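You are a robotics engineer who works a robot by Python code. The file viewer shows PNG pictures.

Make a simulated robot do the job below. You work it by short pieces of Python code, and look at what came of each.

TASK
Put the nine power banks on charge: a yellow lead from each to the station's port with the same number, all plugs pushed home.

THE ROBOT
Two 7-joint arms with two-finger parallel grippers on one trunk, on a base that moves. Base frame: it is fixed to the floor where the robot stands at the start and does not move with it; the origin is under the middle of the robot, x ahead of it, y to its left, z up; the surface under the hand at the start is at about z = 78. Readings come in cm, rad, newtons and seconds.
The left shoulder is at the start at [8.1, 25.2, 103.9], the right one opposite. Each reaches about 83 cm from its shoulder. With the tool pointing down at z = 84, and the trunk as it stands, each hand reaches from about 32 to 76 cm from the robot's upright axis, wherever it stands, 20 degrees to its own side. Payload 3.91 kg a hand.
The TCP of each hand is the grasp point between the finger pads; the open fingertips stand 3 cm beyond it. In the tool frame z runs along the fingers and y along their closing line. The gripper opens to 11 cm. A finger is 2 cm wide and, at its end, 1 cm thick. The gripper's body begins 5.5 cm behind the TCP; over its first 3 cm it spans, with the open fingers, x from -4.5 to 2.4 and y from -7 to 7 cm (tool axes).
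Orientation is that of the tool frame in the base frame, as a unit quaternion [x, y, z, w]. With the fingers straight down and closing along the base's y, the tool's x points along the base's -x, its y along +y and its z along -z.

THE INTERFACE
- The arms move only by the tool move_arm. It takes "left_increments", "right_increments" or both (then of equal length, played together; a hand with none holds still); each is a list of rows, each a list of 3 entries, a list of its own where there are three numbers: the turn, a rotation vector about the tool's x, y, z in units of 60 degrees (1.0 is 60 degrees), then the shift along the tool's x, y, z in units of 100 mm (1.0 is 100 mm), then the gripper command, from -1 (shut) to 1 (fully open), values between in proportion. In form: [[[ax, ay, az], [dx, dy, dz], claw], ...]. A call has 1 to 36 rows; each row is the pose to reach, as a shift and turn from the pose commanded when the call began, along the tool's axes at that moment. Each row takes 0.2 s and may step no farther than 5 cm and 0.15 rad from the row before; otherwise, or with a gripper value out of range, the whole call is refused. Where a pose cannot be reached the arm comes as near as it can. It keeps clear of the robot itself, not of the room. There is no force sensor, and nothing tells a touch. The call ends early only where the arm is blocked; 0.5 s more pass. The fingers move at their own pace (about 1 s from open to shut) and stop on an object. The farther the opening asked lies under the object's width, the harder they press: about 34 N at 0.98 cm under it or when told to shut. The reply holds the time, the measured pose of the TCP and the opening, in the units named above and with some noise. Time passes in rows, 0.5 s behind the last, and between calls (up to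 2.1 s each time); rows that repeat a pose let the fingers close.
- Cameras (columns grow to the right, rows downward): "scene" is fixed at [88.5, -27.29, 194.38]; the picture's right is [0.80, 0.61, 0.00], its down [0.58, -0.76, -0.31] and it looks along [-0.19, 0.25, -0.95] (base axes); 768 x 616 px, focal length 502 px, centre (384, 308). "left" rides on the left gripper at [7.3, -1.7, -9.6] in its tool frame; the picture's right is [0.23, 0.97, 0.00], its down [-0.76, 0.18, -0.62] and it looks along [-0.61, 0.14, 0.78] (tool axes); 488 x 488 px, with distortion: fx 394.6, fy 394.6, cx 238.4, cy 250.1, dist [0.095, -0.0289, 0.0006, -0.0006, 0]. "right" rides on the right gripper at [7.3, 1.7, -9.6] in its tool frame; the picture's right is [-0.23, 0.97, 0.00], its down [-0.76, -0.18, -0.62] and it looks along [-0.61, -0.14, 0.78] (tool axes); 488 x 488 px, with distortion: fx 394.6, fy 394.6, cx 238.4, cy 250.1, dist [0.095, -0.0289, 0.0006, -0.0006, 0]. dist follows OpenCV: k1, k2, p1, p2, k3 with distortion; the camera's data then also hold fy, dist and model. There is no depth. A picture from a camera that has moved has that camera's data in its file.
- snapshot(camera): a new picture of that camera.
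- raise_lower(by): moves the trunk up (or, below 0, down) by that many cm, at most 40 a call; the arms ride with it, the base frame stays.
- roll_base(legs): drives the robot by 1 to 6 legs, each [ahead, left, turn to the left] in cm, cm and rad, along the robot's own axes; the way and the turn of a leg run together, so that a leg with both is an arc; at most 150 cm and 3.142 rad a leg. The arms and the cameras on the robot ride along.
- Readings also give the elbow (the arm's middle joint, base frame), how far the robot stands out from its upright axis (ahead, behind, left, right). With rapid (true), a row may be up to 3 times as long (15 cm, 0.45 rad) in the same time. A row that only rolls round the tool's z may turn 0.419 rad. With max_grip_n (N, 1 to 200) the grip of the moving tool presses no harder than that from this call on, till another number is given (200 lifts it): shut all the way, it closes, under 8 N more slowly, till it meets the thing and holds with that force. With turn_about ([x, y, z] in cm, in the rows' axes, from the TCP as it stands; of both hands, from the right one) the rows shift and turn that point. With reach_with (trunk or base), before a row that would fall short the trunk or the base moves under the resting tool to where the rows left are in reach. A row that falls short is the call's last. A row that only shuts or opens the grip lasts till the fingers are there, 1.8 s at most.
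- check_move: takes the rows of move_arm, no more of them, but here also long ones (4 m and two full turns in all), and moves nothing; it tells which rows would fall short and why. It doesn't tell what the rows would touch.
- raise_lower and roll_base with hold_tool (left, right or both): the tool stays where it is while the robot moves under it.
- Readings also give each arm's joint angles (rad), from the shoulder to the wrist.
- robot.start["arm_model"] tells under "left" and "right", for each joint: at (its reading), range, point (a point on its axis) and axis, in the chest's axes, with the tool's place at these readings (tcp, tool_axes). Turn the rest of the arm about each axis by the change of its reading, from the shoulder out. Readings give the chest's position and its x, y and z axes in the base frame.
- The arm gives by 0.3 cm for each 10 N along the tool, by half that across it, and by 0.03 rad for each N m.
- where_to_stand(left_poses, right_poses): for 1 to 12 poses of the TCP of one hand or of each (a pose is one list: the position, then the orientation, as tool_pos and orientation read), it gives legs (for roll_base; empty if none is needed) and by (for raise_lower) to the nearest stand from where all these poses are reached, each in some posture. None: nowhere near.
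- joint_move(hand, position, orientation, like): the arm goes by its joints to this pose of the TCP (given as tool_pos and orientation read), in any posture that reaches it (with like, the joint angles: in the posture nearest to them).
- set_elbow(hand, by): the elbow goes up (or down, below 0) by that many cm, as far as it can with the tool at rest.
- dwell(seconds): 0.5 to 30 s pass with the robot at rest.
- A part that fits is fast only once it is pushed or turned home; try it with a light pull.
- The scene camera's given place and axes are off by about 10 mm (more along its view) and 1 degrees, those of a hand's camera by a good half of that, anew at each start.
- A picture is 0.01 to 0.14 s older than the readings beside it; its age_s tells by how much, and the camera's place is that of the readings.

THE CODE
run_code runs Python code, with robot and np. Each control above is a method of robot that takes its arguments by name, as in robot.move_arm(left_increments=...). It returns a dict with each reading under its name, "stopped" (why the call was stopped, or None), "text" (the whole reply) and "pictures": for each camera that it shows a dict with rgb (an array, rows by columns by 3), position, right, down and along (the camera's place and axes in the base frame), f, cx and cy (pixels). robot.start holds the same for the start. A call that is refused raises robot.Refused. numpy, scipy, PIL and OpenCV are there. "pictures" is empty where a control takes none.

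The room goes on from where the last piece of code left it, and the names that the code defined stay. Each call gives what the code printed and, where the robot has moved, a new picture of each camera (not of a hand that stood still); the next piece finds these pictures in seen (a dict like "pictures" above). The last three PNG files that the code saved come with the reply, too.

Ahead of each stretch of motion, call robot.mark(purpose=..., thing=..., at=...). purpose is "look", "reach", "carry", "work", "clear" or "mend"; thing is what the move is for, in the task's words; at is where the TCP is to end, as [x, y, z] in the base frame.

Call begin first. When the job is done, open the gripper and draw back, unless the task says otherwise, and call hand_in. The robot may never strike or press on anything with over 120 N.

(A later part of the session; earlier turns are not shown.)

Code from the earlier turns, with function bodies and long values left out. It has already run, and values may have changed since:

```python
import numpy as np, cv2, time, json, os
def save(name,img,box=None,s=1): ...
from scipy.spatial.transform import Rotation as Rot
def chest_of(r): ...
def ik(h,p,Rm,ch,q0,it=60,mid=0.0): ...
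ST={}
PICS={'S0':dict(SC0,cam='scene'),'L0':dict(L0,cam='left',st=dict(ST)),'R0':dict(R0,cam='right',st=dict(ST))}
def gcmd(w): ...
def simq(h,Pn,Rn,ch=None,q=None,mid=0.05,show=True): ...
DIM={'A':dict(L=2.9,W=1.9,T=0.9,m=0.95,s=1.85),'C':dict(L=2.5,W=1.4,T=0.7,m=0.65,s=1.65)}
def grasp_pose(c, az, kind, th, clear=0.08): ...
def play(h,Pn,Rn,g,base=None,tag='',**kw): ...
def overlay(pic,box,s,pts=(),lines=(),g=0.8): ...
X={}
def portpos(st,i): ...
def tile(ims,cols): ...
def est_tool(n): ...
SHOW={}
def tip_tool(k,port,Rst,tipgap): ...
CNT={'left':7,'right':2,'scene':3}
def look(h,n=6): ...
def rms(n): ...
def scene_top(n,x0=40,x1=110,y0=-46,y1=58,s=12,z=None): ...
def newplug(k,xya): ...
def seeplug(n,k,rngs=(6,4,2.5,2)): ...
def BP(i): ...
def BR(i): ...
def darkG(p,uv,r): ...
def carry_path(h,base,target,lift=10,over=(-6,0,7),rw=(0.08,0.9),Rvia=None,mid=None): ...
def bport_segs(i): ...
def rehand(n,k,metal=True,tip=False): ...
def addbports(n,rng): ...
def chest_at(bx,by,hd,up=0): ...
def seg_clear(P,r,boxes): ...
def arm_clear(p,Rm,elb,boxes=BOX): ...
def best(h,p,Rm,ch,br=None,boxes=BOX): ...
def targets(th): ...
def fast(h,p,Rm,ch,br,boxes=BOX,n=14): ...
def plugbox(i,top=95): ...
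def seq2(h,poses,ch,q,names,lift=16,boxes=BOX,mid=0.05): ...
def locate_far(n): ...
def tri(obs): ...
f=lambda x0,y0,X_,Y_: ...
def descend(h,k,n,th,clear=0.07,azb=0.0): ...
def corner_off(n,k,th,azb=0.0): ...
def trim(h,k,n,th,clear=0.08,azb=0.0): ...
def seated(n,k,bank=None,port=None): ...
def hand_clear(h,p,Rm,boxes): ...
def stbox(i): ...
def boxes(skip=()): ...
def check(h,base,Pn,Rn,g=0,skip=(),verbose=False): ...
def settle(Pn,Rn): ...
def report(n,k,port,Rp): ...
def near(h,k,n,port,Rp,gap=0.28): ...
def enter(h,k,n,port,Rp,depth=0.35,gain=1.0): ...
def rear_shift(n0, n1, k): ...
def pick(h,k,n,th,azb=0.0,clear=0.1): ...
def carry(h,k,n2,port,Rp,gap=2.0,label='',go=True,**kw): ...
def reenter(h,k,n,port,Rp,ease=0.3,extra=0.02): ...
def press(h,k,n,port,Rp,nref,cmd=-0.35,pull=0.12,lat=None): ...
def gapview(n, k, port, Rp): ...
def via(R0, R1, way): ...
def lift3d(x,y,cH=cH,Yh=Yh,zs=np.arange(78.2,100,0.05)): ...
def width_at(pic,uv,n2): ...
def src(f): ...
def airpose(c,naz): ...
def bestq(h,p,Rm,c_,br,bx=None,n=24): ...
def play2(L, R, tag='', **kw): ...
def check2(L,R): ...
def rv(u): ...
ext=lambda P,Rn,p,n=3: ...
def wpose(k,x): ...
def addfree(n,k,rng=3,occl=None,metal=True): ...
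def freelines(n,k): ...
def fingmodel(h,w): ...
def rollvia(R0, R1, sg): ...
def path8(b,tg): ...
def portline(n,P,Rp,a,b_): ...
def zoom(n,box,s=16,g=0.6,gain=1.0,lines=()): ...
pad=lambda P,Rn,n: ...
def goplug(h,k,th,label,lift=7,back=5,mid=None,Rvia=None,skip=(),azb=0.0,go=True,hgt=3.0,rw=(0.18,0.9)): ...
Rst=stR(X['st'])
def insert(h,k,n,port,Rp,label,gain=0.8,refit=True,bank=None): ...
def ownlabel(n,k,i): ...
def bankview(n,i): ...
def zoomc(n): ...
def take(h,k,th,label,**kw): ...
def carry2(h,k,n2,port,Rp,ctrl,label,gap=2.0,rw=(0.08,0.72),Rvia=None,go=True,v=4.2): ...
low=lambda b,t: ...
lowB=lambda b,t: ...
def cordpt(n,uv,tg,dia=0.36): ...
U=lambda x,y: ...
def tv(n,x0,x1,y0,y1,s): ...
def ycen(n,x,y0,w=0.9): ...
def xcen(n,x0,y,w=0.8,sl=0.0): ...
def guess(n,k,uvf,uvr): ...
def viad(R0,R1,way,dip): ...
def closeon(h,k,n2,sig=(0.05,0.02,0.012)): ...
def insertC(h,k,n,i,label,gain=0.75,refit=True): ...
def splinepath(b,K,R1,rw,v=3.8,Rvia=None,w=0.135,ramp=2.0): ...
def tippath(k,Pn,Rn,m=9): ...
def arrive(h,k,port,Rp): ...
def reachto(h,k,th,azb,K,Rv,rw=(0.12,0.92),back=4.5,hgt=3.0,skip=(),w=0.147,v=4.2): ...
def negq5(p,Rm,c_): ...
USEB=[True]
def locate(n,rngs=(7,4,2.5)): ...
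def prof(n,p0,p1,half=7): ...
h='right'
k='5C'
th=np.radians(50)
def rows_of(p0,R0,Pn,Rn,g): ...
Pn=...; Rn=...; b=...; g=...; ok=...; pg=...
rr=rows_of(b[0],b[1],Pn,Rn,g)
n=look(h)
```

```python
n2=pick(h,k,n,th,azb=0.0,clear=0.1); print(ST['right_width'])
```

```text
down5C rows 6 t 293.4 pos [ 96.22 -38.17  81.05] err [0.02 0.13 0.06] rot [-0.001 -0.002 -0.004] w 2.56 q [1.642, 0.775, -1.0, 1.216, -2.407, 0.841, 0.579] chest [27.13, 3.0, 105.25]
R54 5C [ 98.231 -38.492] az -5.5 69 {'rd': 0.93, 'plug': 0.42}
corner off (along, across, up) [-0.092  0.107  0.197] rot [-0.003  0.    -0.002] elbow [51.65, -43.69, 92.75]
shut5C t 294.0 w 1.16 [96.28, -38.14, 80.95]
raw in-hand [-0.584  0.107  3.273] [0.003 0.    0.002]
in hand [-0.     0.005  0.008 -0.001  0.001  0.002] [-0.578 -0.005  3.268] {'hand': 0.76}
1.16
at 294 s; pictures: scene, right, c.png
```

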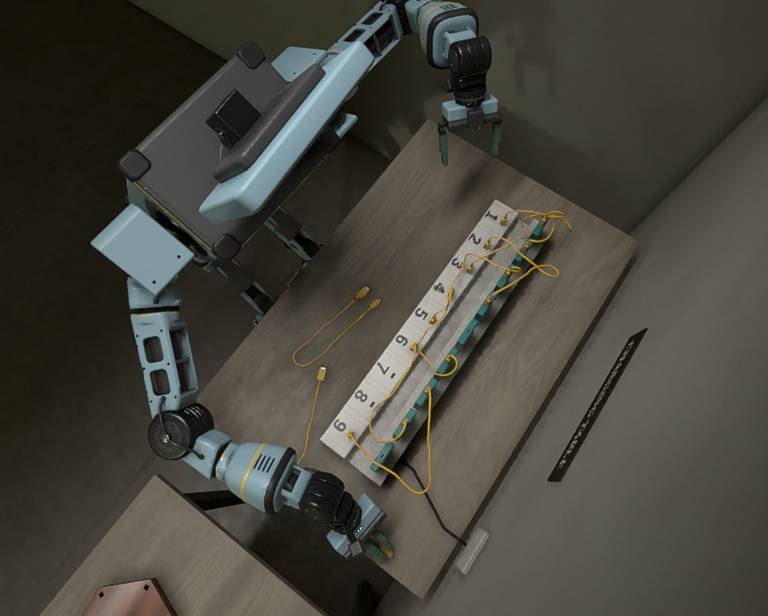

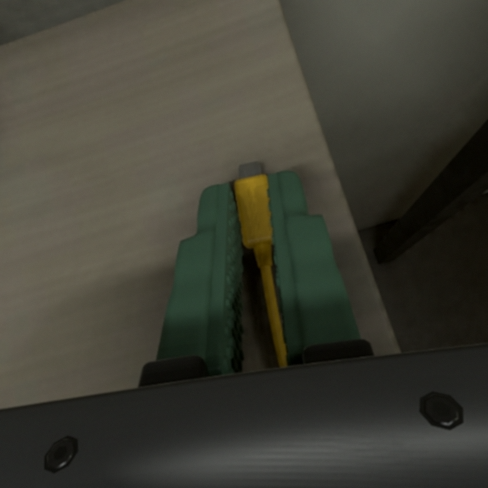

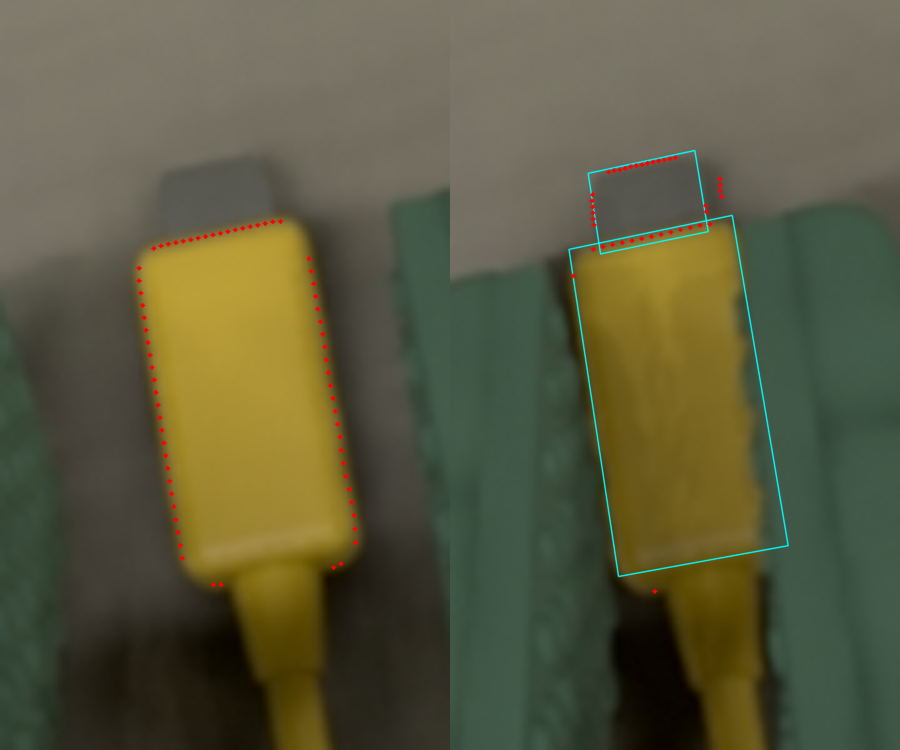

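```python
pos=9; port,Rp=BP(pos),BR(pos)
b=est_tool(n2); tg=tip_tool(k,port,Rp,2.0); print(port,tg[0])
p0=b[0]; t=tg[0]
K=[p0,p0+[-0.7,0.1,4],[90.5,-37,92.5],[83.5,-34,97],[80,-29,98.3],t+[-2.6,-0.9,0.9],t]
Pn,Rn=splinepath(b,K,tg[1],(0.1,0.92),v=4.2,Rvia=rollvia(b[1],tg[1],-1),w=0.147)
ok=check(h,b,Pn,Rn,-1); print(ok); tippath(k,Pn,Rn,40); o=simq(h,Pn[::3],Rn[::3],show=True,mid=0.02)
```

```text
[ 86.235 -24.002  90.172] [ 83.694 -24.046  96.228]
rows 27 sim err 0.00 margins [0.76 1.19 1.15 0.53 0.46 0.66 0.81] end q [ 2.19  0.91 -1.42  1.85 -2.05  1.31 -2.2 ] elbow [ 51. -47. 105.]
 clear arm 4.5 (row 0) hand 2.6 (row 0) tips [1, 3, 5, 7, 8, 9, 9, 9, 9, 8, 8, 8, 8, 7, 7, 6, 6, 5, 5, 5, 4, 4, 4, 3, 2, 1, 1]
  every row is in reach
True
[[100.0, -38.6, 79.6], [99.5, -38.5, 82.4], [98.8, -38.2, 84.2], [98.0, -38.0, 85.6], [97.2, -37.7, 86.8], [96.3, -37.4, 87.7], [95.5, -37.1, 88.6], [94.6, -36.8, 89.3], [93.7, -36.5, 90.0], [92.8, -36.3, 90.5], [91.9, -35.9, 91.1], [90.9, -35.6, 91.5], [90.0, -35.3, 91.9], [89.1, -34.9, 92.3], [88.1, -34.4, 92.7], [87.2, -33.9, 93.1], [86.3, -33.4, 93.4], [85.4, -32.7, 93.7], [84.5, -31.9, 94.0], [83.7, -31.0, 94.3], [83.0, -29.9, 94.4], [82.6, -28.6, 94.3], [82.6, -27.0, 93.9], [83.2, -25.3, 93.3], [85.3, -24.2, 92.5], [86.2, -24.0, 92.2], [86.2, -24.0, 92.2]]
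[ 96.  -38.2  82.1] [ 1.66  0.78 -1.    1.23 -2.4   0.86  0.58] err 0.00 mg 0.46 elb [ 52. -44.  93.] wr [ 82. -37.  94.]
[ 94.  -37.8  88.3] [ 1.77  0.88 -1.06  1.38 -2.31  0.99  0.31] err 0.00 mg 0.56 elb [ 51. -46.  97.] wr [ 80. -37. 101.]
[ 91.6 -37.3  91.4] [ 1.86  0.95 -1.13  1.5  -2.23  1.06 -0.07] err 0.00 mg 0.63 elb [ 49. -48.  99.] wr [ 78. -36. 104.]
[ 89.1 -36.6  93.6] [ 1.94  1.02 -1.19  1.61 -2.16  1.11 -0.46] err 0.00 mg 0.70 elb [ 48. -49. 101.] wr [ 75. -36. 107.]
[ 86.6 -35.8  95.3] [ 2.01  1.07 -1.24  1.71 -2.11  1.16 -0.85] err 0.00 mg 0.76 elb [ 47. -50. 102.] wr [ 73. -35. 109.]
[ 84.1 -34.4  96.7] [ 2.07  1.11 -1.28  1.8  -2.06  1.22 -1.23] err 0.00 mg 0.71 elb [ 46. -51. 104.] wr [ 71. -34. 110.]
[ 81.6 -32.3  97.9] [ 2.14  1.12 -1.31  1.9  -2.02  1.28 -1.59] err 0.00 mg 0.61 elb [ 46. -51. 105.] wr [ 69. -32. 112.]
[ 80.  -28.8  98.3] [ 2.19  1.09 -1.35  1.97 -2.01  1.34 -1.93] err 0.00 mg 0.54 elb [ 47. -50. 105.] wr [ 68. -29. 113.]
[ 82.7 -24.2  96.5] [ 2.19  0.94 -1.41  1.89 -2.05  1.33 -2.19] err 0.00 mg 0.63 elb [ 51. -47. 105.] wr [ 71. -24. 111.]
at 294 s; pictures: scene
```

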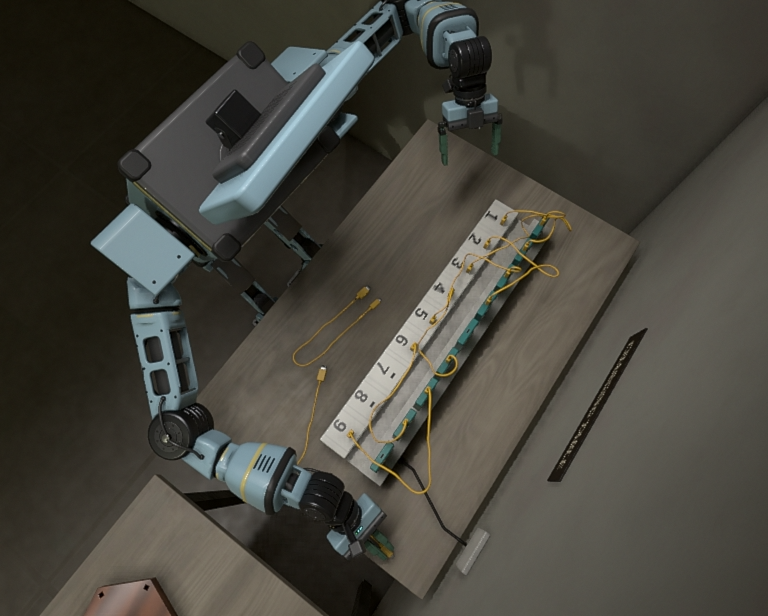

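```python
robot.mark(purpose='carry',thing='yellow lead, small plug to power bank 7',at=[float(v) for v in t-[0,0,2.65]])
play(h,Pn,Rn,-1,base=b,tag='carry'+k); n=arrive(h,k,port,Rp)
ns=look('scene',6); save('b.png',scene_top(ns,52,110,-50,6,14))
```

```text
carry5C rows 27 t 299.7 pos [ 83.57 -24.45  96.12] err [-0.12 -0.4  -0.11] rot [ 0.006 -0.003 -0.   ] w 1.16 q [2.136, 0.922, -1.354, 1.854, -2.073, 1.328, -2.211] chest [27.01, 3.03, 105.41]
([19, 34], [23])
slip [-0.002  0.001  0.003 -0.    -0.     0.005]
R56 offset [-0.12  -0.348  2.039] tilt [ 0.004 -0.004 -0.   ] {'rd': 1.15, 'lab8': 0.3, 'lab9': 0.27, 'bpe9': 0.12}
at 300 s; pictures: scene, right, a.png, b.png
```

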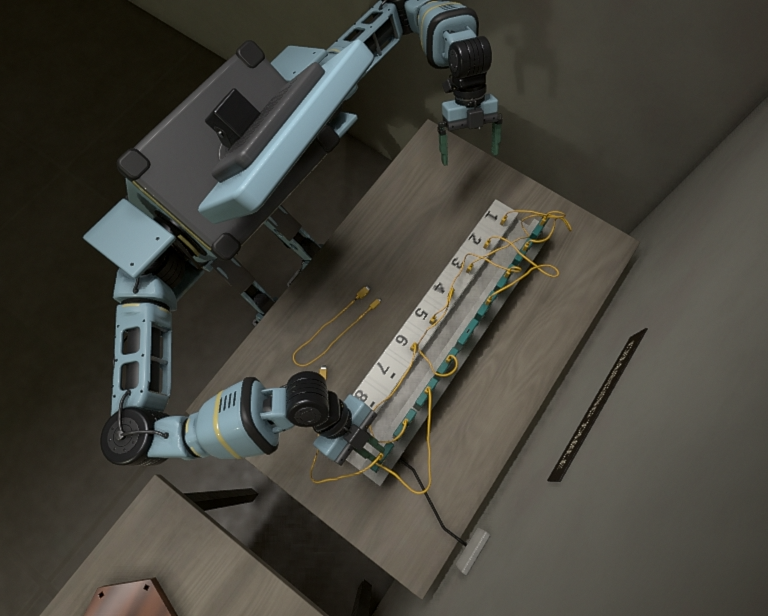

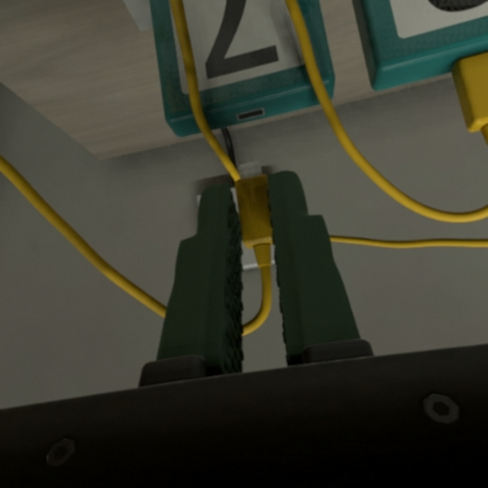

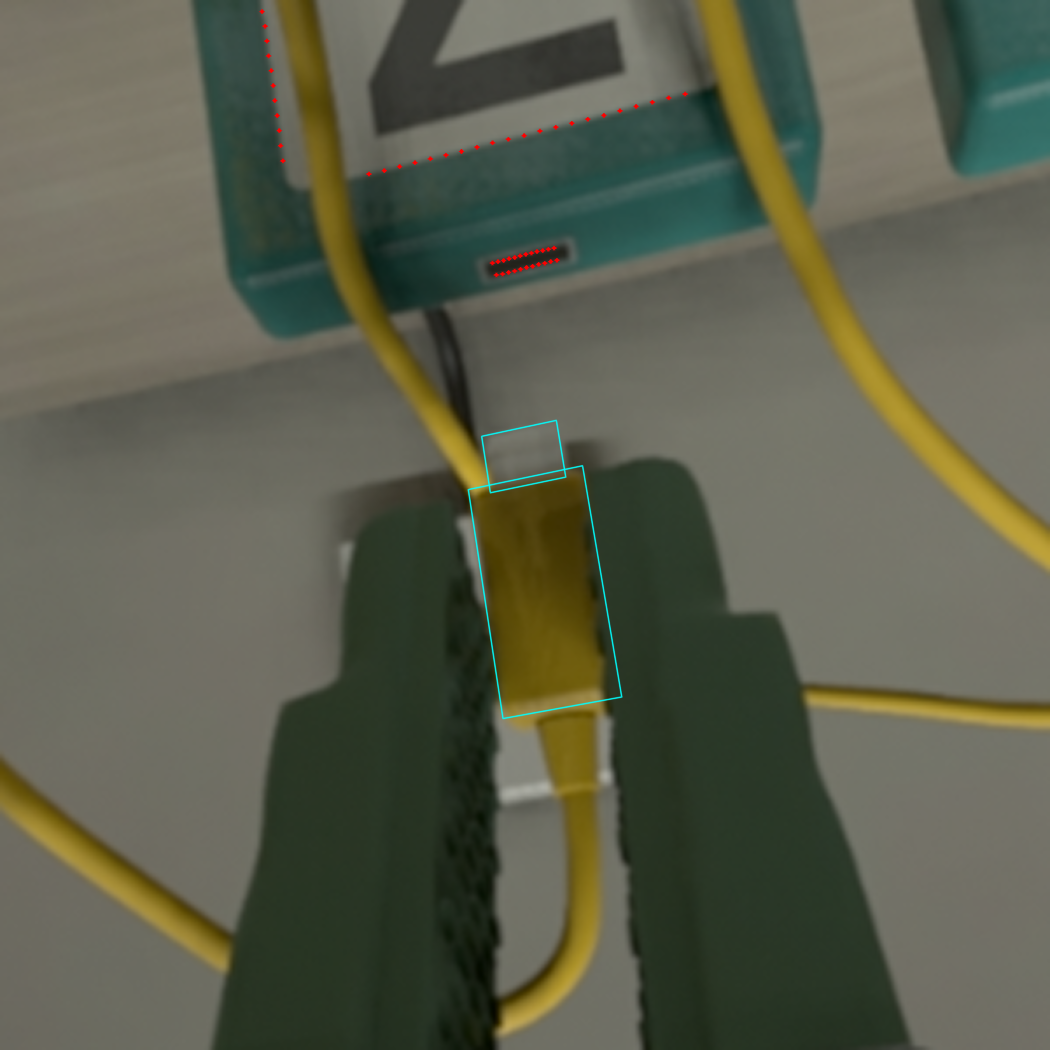

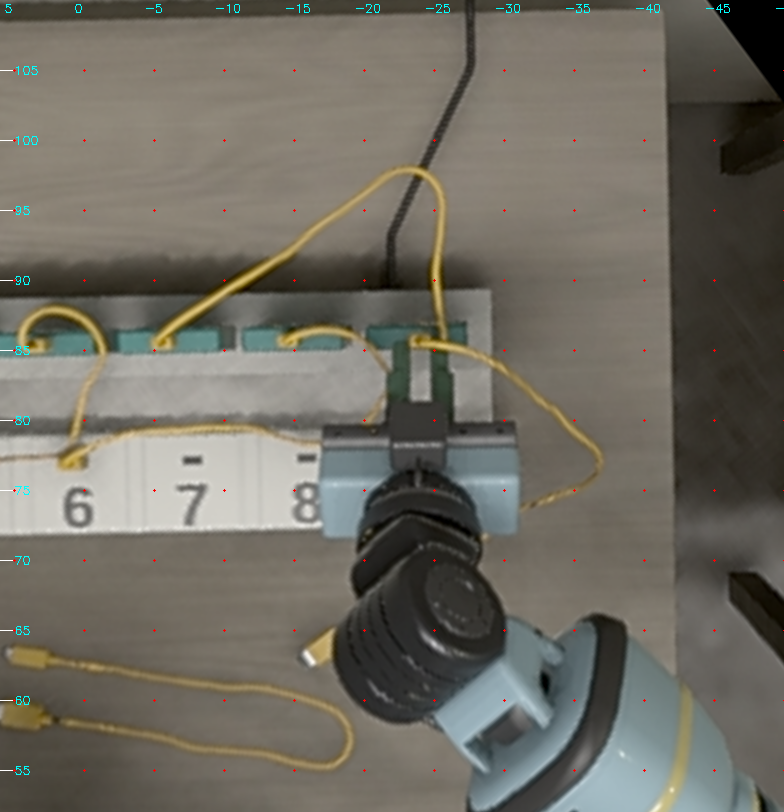

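```python
n=insertC(h,k,n,pos,'yellow lead, small plug into power bank 7')
```

```text
hand [-0.001  0.007  0.009 -0.001 -0.001  0.003] 0.66
near5C rows 5 t 300.8 pos [ 83.59 -24.04  94.41] err [-0.1   0.01 -0.09] rot [ 0.006 -0.001 -0.002] w 1.16 q [2.105, 0.915, -1.368, 1.857, -2.108, 1.306, -2.19] chest [27.02, 3.03, 105.41]
R57 offset [0.045 0.013 0.308] tilt [ 0.004 -0.002 -0.001] {'rd': 1.0, 'lab8': 0.32, 'lab9': 0.28}
own (array([0.074, 0.005, 0.298]), array([ 0.004, -0.   , -0.001]), 0.11)
enter5C rows 5 t 301.9 pos [ 83.75 -23.99  94.06] err [0.09 0.07 0.22] rot [ 0.    -0.003 -0.002] w 1.16 q [2.098, 0.913, -1.372, 1.857, -2.119, 1.302, -2.187] chest [26.97, 3.04, 105.42]
R58 offset [ 0.025  0.021 -0.12 ] tilt [ 0.001 -0.002 -0.002] {'rd': 0.59, 'lab8': 0.16, 'lab9': 0.13}
slip [ 0.013  0.009  0.003 -0.    -0.     0.005]
own (array([ 0.023,  0.014, -0.122]), array([ 0.001, -0.001, -0.002]), 0.06)
press5C rows 7 t 303.6 pos [ 83.64 -23.87  93.51] err [-0.    0.2  -0.17] rot [ 0.     0.008 -0.002] w 1.16 q [2.107, 0.915, -1.395, 1.861, -2.117, 1.292, -2.176] chest [27.02, 3.03, 105.46]
R59 offset [-0.024  0.087 -0.641] tilt [-0.002  0.006 -0.   ] {'rd': 0.9, 'lab8': 0.46, 'lab9': 1.23}
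slip (np.float64(-0.29), np.float64(0.66)) DEPTH 0.35 of 0.63
own (array([-0.022,  0.01 , -0.633]), array([-0.003,  0.005, -0.004]), 0.06)
at 304 s; pictures: scene, right, b.png, a.png
```

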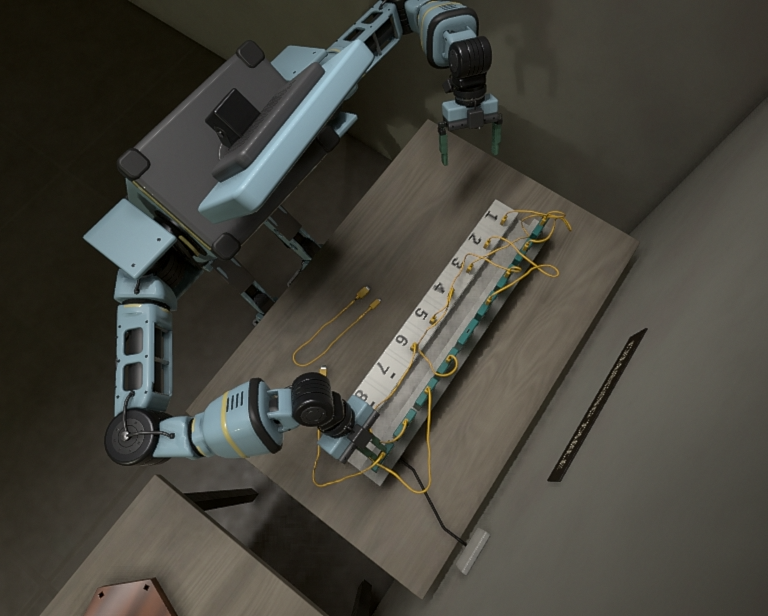

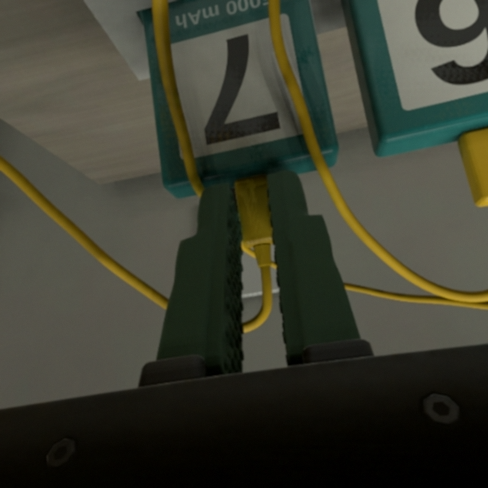

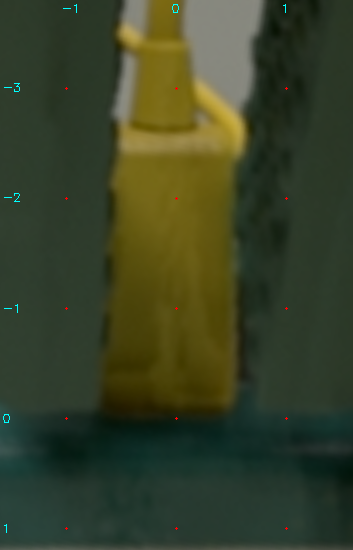

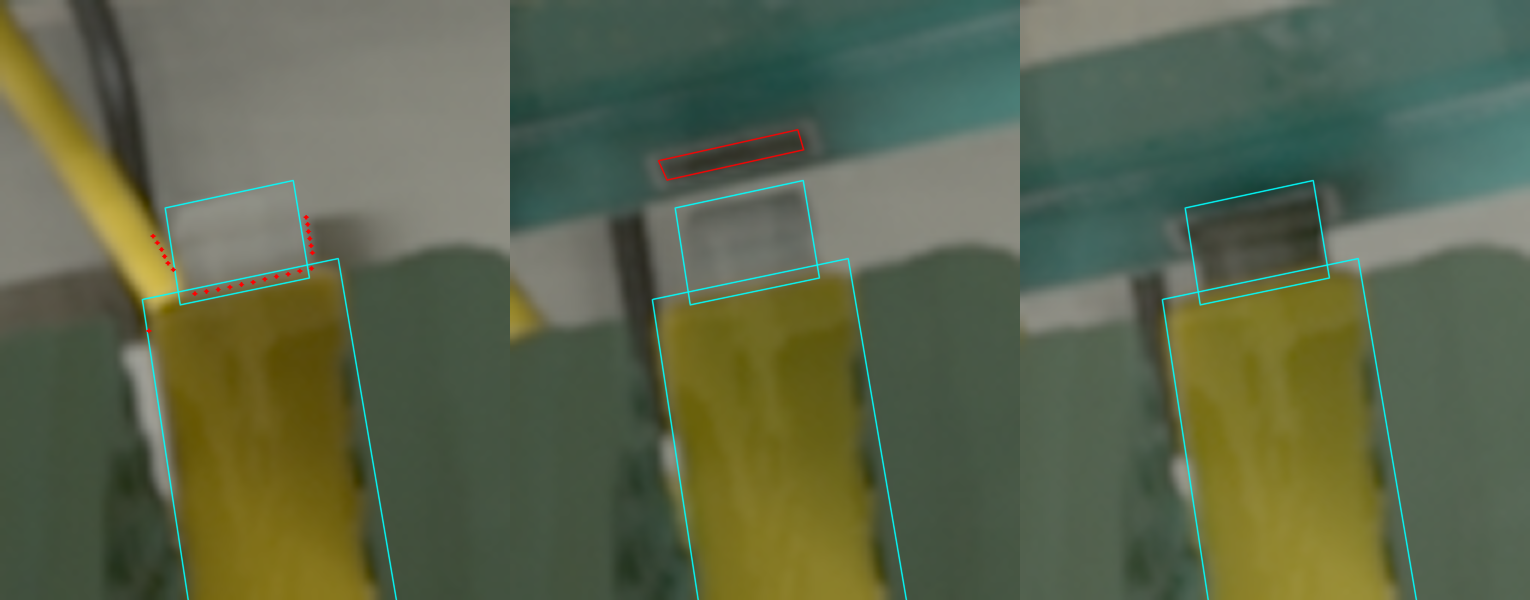

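```python
ns=look('scene',12); save('a.png',scene_top(ns,54,76,-28,-6,42))
save('b.png',tile([overlay(PICS[m],(225,215,295,285),7,[],[],g=0.6) for m in('R57','R59')],2))
nl=look('left',8); save('c.png',cv2.resize(np.clip(PICS[nl]['rgb'],0,255).astype(np.uint8),None,fx=2,fy=2,interpolation=cv2.INTER_CUBIC))
```

```text
at 304 s; pictures: a.png, b.png, c.png
```

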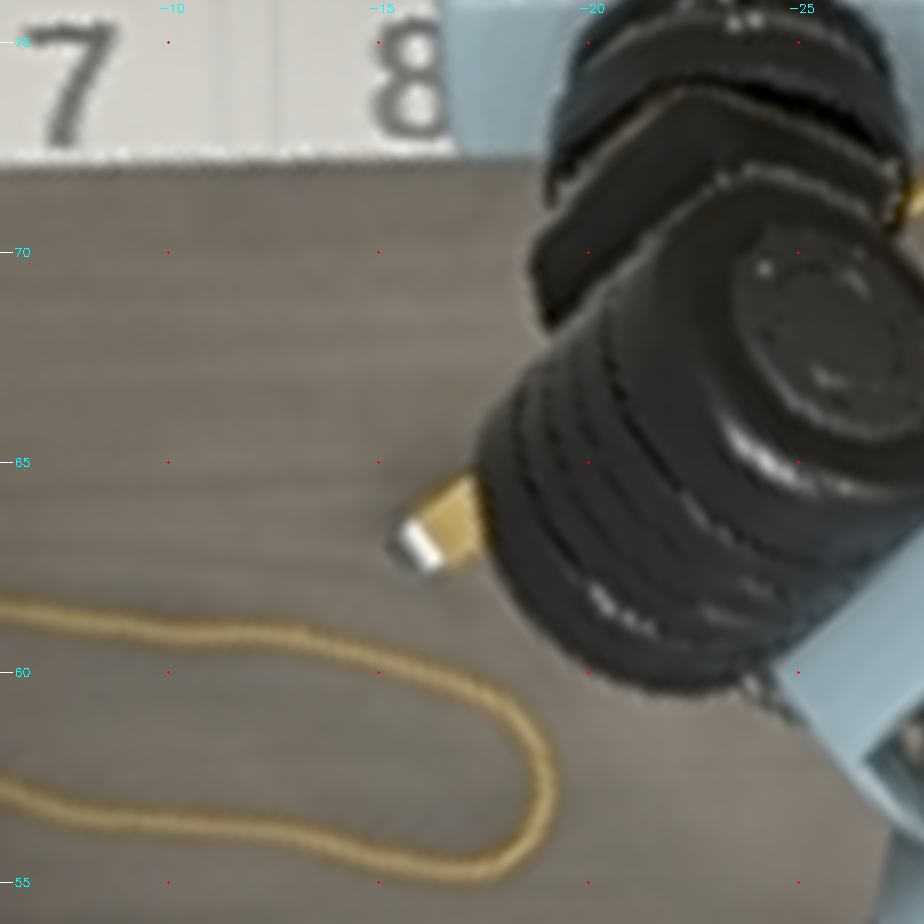

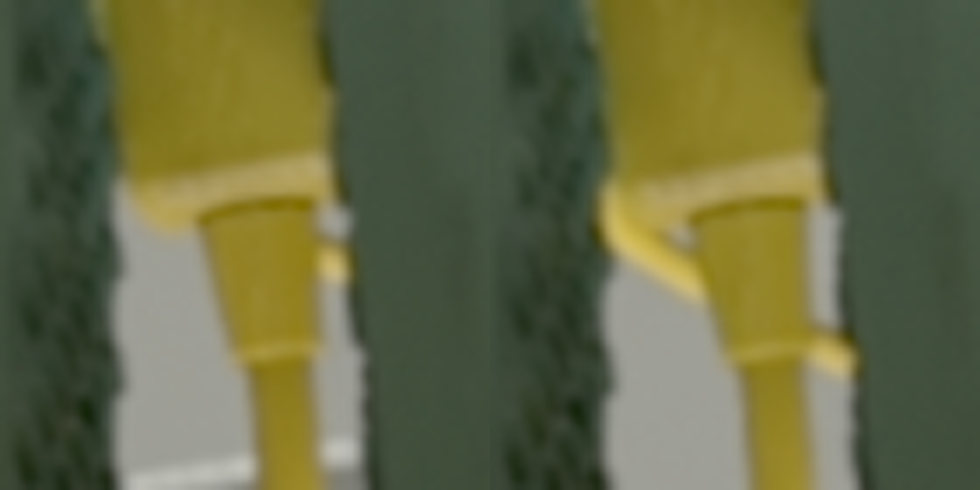

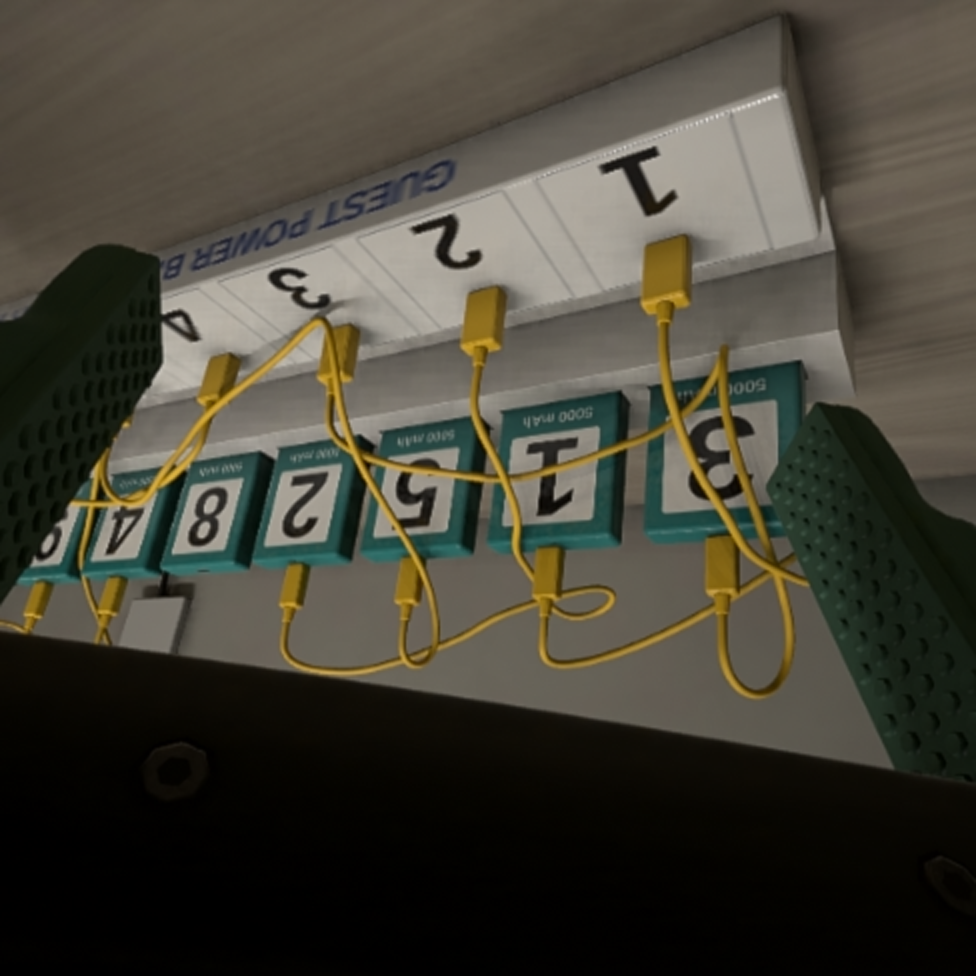

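```python
prev='S%d'%(CNT['scene']-2)
save('a.png',tile([np.array(scene_top(m,59,69,-22,-12,50)) for m in (prev,ns)],2))
ch=chest_of(ST); bx=boxes()
for azd in(105,112,120,128):
    for thd in(40,45,50):
        DIM['A']['s']=1.95-0.015*(thd-40)
        pg,Rg=grasp_pose([63.85,-17.45],np.radians(azd),'A',np.radians(thd),0.1)
        print(azd,thd,'hand %.1f'%hand_clear(h,pg,Rg,bx),bestq(h,pg,Rg,ch,1))
```

```text
105 40 hand 2.4 (np.float64(8.4), [2.09, 1.13, -1.75, 1.96, -1.02, 1.04, -1.25], [45.0, -51.0, 103.0], 9)
105 45 hand 1.8 (np.float64(8.0), [2.07, 1.14, -1.77, 1.92, -0.91, 1.03, -1.36], [45.0, -51.0, 102.0], 9)
105 50 hand 1.2 (np.float64(7.1), [2.26, 1.11, -2.05, 1.88, -0.67, 0.95, -1.57], [46.0, -51.0, 105.0], 9)
112 40 hand 2.4 (np.float64(8.1), [2.27, 1.06, -1.99, 1.9, -0.88, 1.05, -1.44], [47.0, -50.0, 105.0], 9)
112 45 hand 1.8 (np.float64(7.5), [2.25, 1.06, -2.0, 1.85, -0.77, 1.05, -1.54], [47.0, -50.0, 105.0], 9)
112 50 hand 1.2 (np.float64(6.6), [2.22, 1.06, -2.0, 1.81, -0.67, 1.07, -1.64], [47.0, -50.0, 104.0], 9)
120 40 hand 1.7 (np.float64(6.8), [2.23, 1.01, -1.94, 1.83, -0.87, 1.15, -1.54], [49.0, -49.0, 105.0], 9)
120 45 hand 1.3 (np.float64(6.1), [2.37, 0.96, -2.16, 1.78, -0.66, 1.1, -1.72], [49.0, -48.0, 107.0], 9)
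120 50 hand 1.1 (np.float64(5.4), [2.33, 0.96, -2.16, 1.73, -0.56, 1.14, -1.81], [50.0, -48.0, 106.0], 9)
128 40 hand 1.2 (np.float64(5.8), [2.35, 0.91, -2.1, 1.77, -0.77, 1.18, -1.72], [51.0, -47.0, 107.0], 10)
128 45 hand 0.5 (np.float64(4.8), [2.32, 0.91, -2.1, 1.72, -0.67, 1.22, -1.8], [51.0, -47.0, 107.0], 10)
128 50 hand 0.2 (np.float64(3.9), [2.4, 0.85, -2.28, 1.66, -0.47, 1.21, -1.97], [52.0, -46.0, 108.0], 10)
at 304 s; pictures: a.png
```

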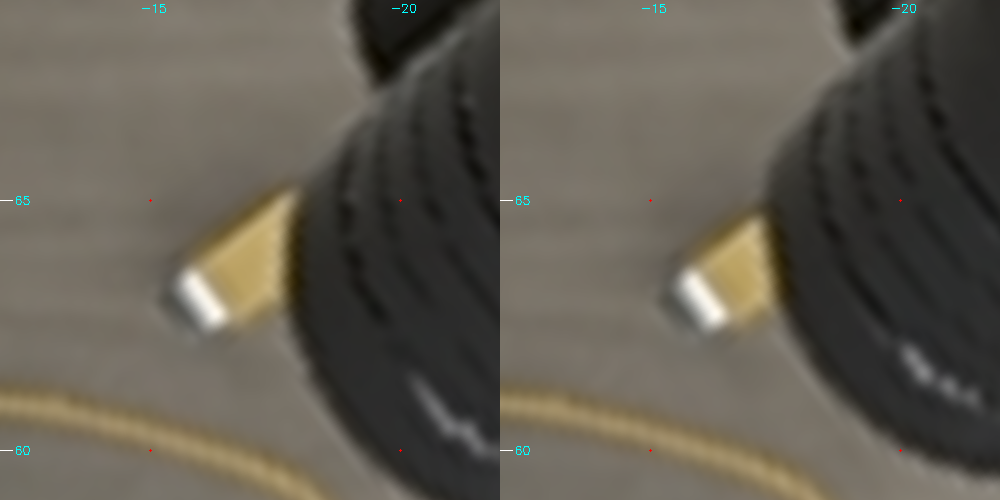

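```python
k='5A'; th=np.radians(45); DIM['A']['s']=1.87; azb=np.radians(-8)
newplug(k,[64.0,-17.5,np.radians(123.5)])
ok,b,Pn,Rn,g,pg=reachto(h,k,th,azb,[[73,-22.5,98.5],[66.5,-20,94]],lambda a,b:viad(a,b,-1,0),skip=[('B',9)],rw=(0.16,0.88))
print(ok,pg); o=simq(h,Pn[::2],Rn[::2],show=True,mid=0.02)
print(np.round([p+R_@[7.3,1.7,-9.6] for p,R_ in zip(Pn,Rn)],0)[::2].tolist())
print(np.round([p+R_@[0,0,3] for p,R_ in zip(Pn,Rn)],0)[::2].tolist())
```

```text
rows 18 sim err 0.00 margins [0.68 1.25 1.16 0.54 0.75 0.18 0.82] end q [ 1.86  1.07 -1.41  1.84 -0.96  1.32 -1.39] elbow [ 46. -50. 100.]
 clear arm 9.0 (row 17) hand 3.6 (row 17) tips [0, 0, 3, 6, 8, 8, 9, 10, 10, 11, 11, 10, 10, 9, 9, 7, 4, 2]
  every row is in reach
True [ 64.825 -19.23   81.026]
[ 83.6 -24.1  93.7] [ 2.11  0.92 -1.4   1.86 -2.12  1.28 -2.18] err 0.00 mg 0.65 elb [ 51. -47. 104.] wr [ 71. -24. 108.]
[ 80.2 -24.1  97.5] [ 2.18  0.97 -1.36  1.97 -2.04  1.39 -2.15] err 0.00 mg 0.54 elb [ 50. -48. 106.] wr [ 68. -24. 112.]
[ 76.1 -23.3  98.7] [ 2.25  0.91 -1.34  1.96 -1.84  1.65 -1.98] err 0.00 mg 0.35 elb [ 51. -47. 107.] wr [ 68. -22. 116.]
[ 73.  -22.5  98.5] [ 2.27  0.86 -1.34  1.91 -1.64  1.8  -1.79] err 0.00 mg 0.21 elb [ 52. -46. 108.] wr [ 69. -21. 117.]
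[ 70.4 -21.6  97.6] [ 2.26  0.84 -1.33  1.86 -1.44  1.85 -1.61] err 0.00 mg 0.16 elb [ 53. -45. 108.] wr [ 70. -21. 117.]
[ 68.3 -20.8  96.1] [ 2.21  0.87 -1.33  1.83 -1.26  1.82 -1.45] err 0.00 mg 0.19 elb [ 52. -46. 106.] wr [ 71. -23. 115.]
[ 66.5 -20.   94.1] [ 2.12  0.93 -1.32  1.83 -1.12  1.71 -1.33] err 0.00 mg 0.30 elb [ 51. -47. 104.] wr [ 72. -26. 111.]
[ 65.3 -19.5  91.1] [ 2.    1.02 -1.31  1.85 -1.01  1.54 -1.28] err 0.00 mg 0.46 elb [ 48. -49. 102.] wr [ 71. -29. 106.]
[ 64.8 -19.2  85.3] [ 1.83  1.07 -1.33  1.85 -0.97  1.36 -1.35] err 0.00 mg 0.65 elb [ 46. -50.  99.] wr [ 71. -31.  99.]
[[72.0, -23.0, 96.0], [68.0, -23.0, 100.0], [66.0, -20.0, 104.0], [65.0, -18.0, 106.0], [65.0, -17.0, 107.0], [65.0, -16.0, 107.0], [66.0, -17.0, 106.0], [67.0, -18.0, 103.0], [67.0, -20.0, 97.0]]
[[86.0, -24.0, 91.0], [82.0, -24.0, 95.0], [77.0, -24.0, 96.0], [74.0, -23.0, 96.0], [70.0, -22.0, 95.0], [68.0, -20.0, 93.0], [66.0, -19.0, 91.0], [64.0, -18.0, 89.0], [64.0, -17.0, 83.0]]
at 304 s; pictures: scene
```

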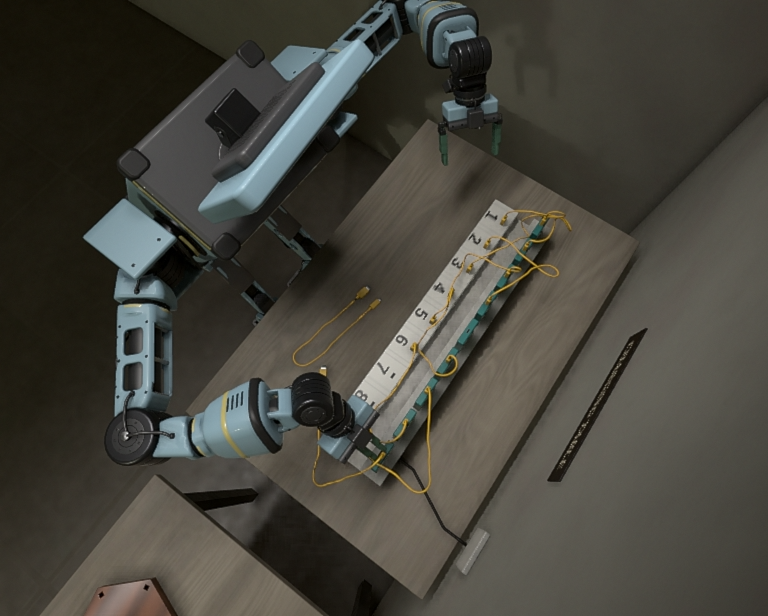

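```python
gs=np.full(len(Pn),g); gs[:3]=gcmd(2.2)
robot.mark(purpose='reach',thing='yellow lead of power bank 7, its large plug',at=[float(v) for v in pg])
play(h,Pn,Rn,gs,base=b,tag='pre'+k)
n=look(h); o=seeplug(n,k,rngs=(9,6,4,2.5,2))
save('a.png',overlay(PICS[n],(130,60,370,340),3.5,[(SHOW['plug',n],(255,0,0))]))
```

```text
pre5A rows 18 t 307.9 pos [ 64.85 -19.46  84.11] err [ 0.02 -0.23  0.08] rot [ 0.003  0.005 -0.   ] w 2.99 q [1.833, 1.079, -1.363, 1.845, -0.965, 1.333, -1.377] chest [27.14, 3.02, 105.27]
R60 5A [ 63.86  -17.317] az 125.4 74 {'rd': 0.95, 'plug': 0.53}
at 308 s; pictures: scene, right, a.png
```

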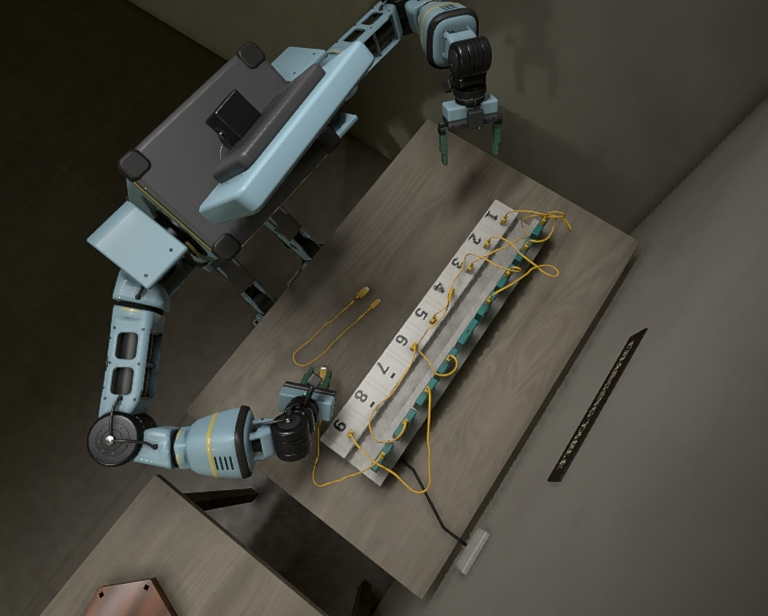

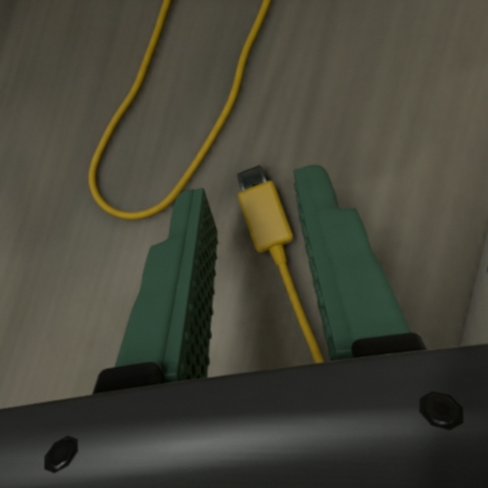

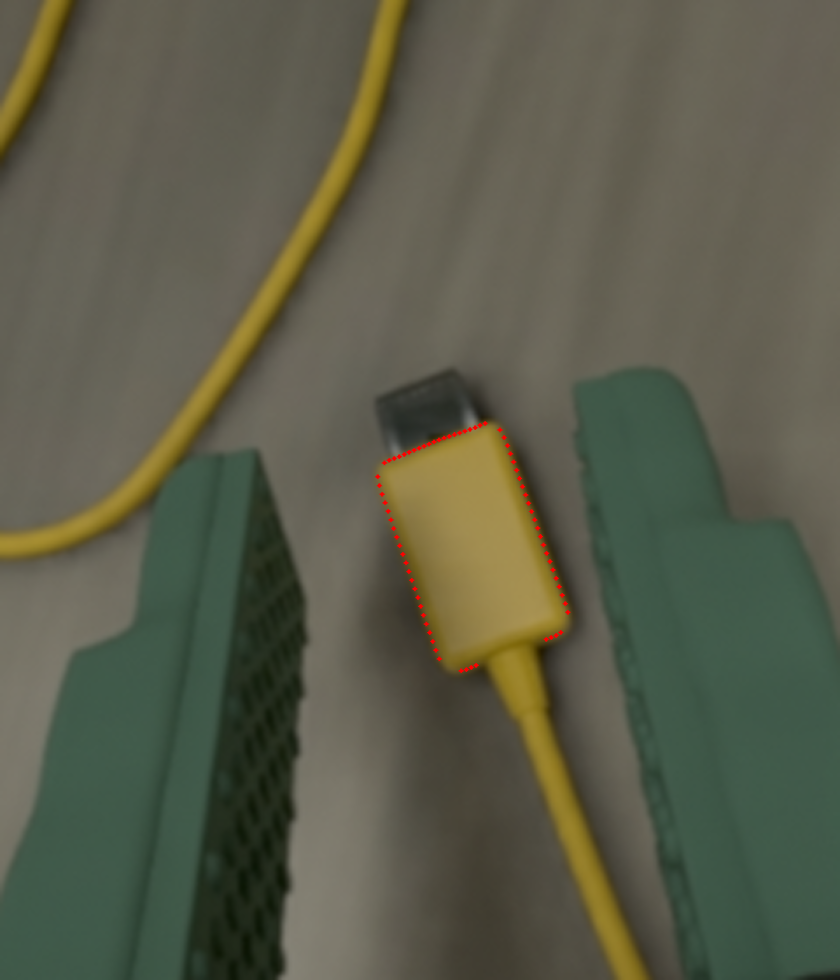

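```python
pg,Rg=grasp_pose(X['p'+k][:2],X['p'+k][2]+azb,'A',th,0.1); print('hand clear',hand_clear(h,pg,Rg,boxes()))
n2=pick(h,k,n,th,azb=azb,clear=0.1); print(ST['right_width'])
```

```text
hand clear 1.5576743428647353
down5A rows 6 t 309.2 pos [ 64.9  -18.89  81.16] err [0.16 0.13 0.03] rot [ 0.002  0.003 -0.001] w 2.99 q [1.785, 1.042, -1.377, 1.81, -0.997, 1.321, -1.431] chest [27.15, 3.03, 105.27]
R61 5A [ 63.865 -17.314] az 125.2 89 {'rd': 1.22, 'plug': 0.72}
corner off (along, across, up) [ 0.136 -0.132  0.17 ] rot [0.002 0.002 0.003] elbow [46.76, -49.78, 97.76]
shut5A t 309.8 w 1.58 [64.9, -18.87, 81.17]
raw in-hand [-0.602 -0.111  3.098] [-0.001 -0.     0.137]
in hand [ 0.118  0.004  0.034 -0.001  0.     0.007] [-0.494 -0.004  3.158] {'hand': 0.37}
1.58
at 310 s; pictures: scene, right, c.png
```

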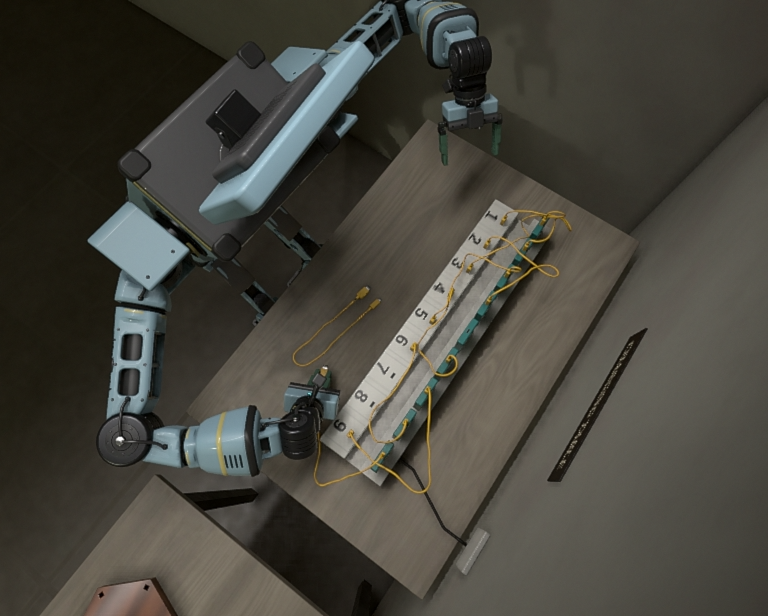

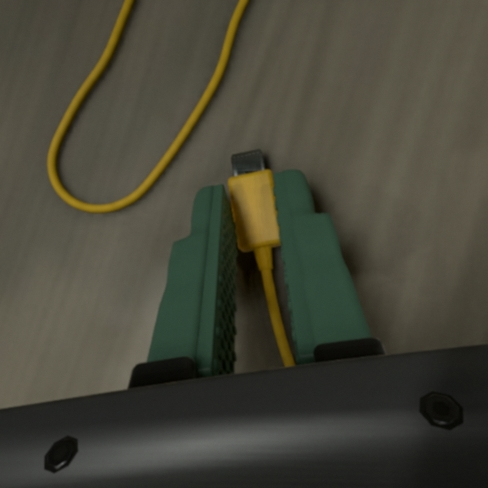

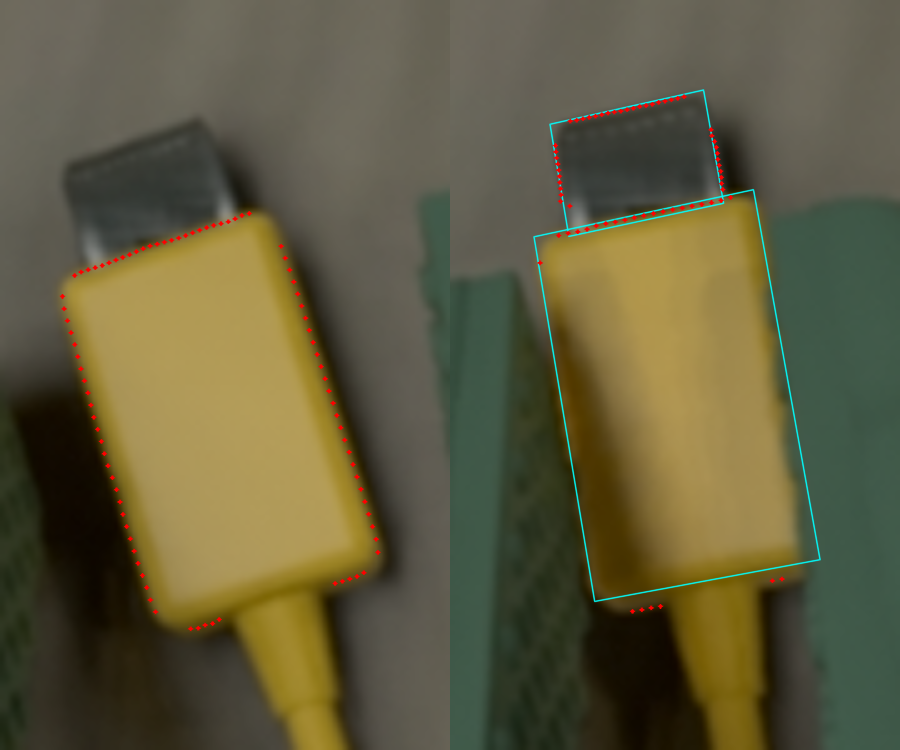

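```python
USEB[0]=False
P7=portpos(X['st'],7); b=est_tool(n2); tg=tip_tool(k,P7,Rst,1.6); p0=b[0]; t=tg[0]; print(P7,t)
K=[p0,p0+[0,0.2,4.5],[66,-16.5,91.5],[68.5,-11,91.5],t+[-3,-0.1,1.0],t]
Pn,Rn=splinepath(b,K,tg[1],(0.1,0.85),v=4.0,Rvia=viad(b[1],tg[1],1,0),w=0.14)
ok=check(h,b,Pn,Rn,-1); print(ok); tippath(k,Pn,Rn,40); o=simq(h,Pn[::2],Rn[::2],show=True,mid=0.02)
b2=(Pn[-1],Rn[-1]); q=o[-1][0]
print(ik(h,tip_tool(k,P7,Rst,-1.2)[0],Rn[-1],chest_of(ST),q,it=30,mid=0.02)[:3])
```

```text
[77.423 -8.177 81.454] [74.849 -8.236 87.183]
rows 19 sim err 0.00 margins [0.66 1.01 0.81 0.23 0.46 0.31 1.51] end q [ 2.22  0.6  -1.75  2.15 -2.4   1.42 -1.49] elbow [ 58. -39. 105.]
 clear arm 7.0 (row 0) hand 1.9 (row 0) tips [1, 3, 4, 6, 7, 7, 8, 8, 8, 7, 7, 6, 5, 4, 4, 2, 1, 1, 1]
  every row is in reach
True
[[62.9, -15.1, 79.5], [62.8, -15.2, 81.8], [62.8, -15.5, 83.2], [63.0, -15.7, 84.3], [63.3, -15.8, 85.3], [63.7, -15.8, 86.1], [64.2, -15.7, 86.7], [64.9, -15.4, 87.1], [65.6, -14.8, 87.3], [66.5, -14.1, 87.4], [67.4, -13.3, 87.4], [68.4, -12.3, 87.2], [69.5, -11.3, 86.8], [70.7, -10.3, 86.2], [72.0, -9.3, 85.4], [73.9, -8.4, 84.4], [76.5, -8.2, 83.3], [77.4, -8.2, 83.1], [77.4, -8.2, 83.1]]
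[ 64.8 -18.8  82.1] [ 1.8   1.05 -1.37  1.82 -0.99  1.33 -1.42] err 0.00 mg 0.68 elb [ 47. -50.  98.] wr [ 71. -31.  96.]
[ 64.9 -18.5  86.4] [ 1.93  1.01 -1.36  1.87 -1.06  1.46 -1.33] err 0.00 mg 0.55 elb [ 48. -49. 100.] wr [ 71. -28. 102.]
[ 65.3 -18.   89.2] [ 2.06  0.93 -1.38  1.91 -1.18  1.59 -1.3 ] err 0.00 mg 0.41 elb [ 51. -47. 103.] wr [ 70. -24. 106.]
[ 65.8 -16.9  91.1] [ 2.16  0.85 -1.4   1.96 -1.3   1.68 -1.32] err 0.00 mg 0.33 elb [ 53. -45. 105.] wr [ 69. -19. 110.]
[ 66.5 -15.3  92.1] [ 2.23  0.77 -1.44  2.03 -1.46  1.71 -1.35] err 0.00 mg 0.30 elb [ 54. -43. 106.] wr [ 66. -15. 111.]
[ 67.4 -13.3  92.2] [ 2.27  0.7  -1.49  2.12 -1.65  1.7  -1.37] err 0.00 mg 0.30 elb [ 56. -41. 108.] wr [ 63. -12. 111.]
[ 68.4 -11.1  91.6] [ 2.28  0.65 -1.56  2.2  -1.88  1.66 -1.4 ] err 0.00 mg 0.31 elb [ 57. -40. 108.] wr [ 60.  -9. 109.]
[69.9 -9.2 89.8] [ 2.25  0.62 -1.65  2.27 -2.19  1.59 -1.42] err 0.00 mg 0.24 elb [ 57. -39. 107.] wr [ 58.  -9. 105.]
[73.9 -8.2 87.4] [ 2.2   0.61 -1.73  2.19 -2.41  1.46 -1.49] err 0.00 mg 0.33 elb [ 58. -39. 105.] wr [ 61.  -9. 101.]
[74.8 -8.2 87.2] [ 2.19  0.61 -1.73  2.15 -2.41  1.44 -1.51] err 0.00 mg 0.36 elb [ 58. -39. 105.] wr [ 61.  -9. 101.]
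(array([ 2.144,  0.601, -1.767,  2.14 , -2.481,  1.417, -1.482]), np.float64(2.993603931064383e-14), array([0.823, 1.002, 0.799, 0.373, 0.381, 0.591, 1.52 ]))
at 310 s; pictures: scene
```

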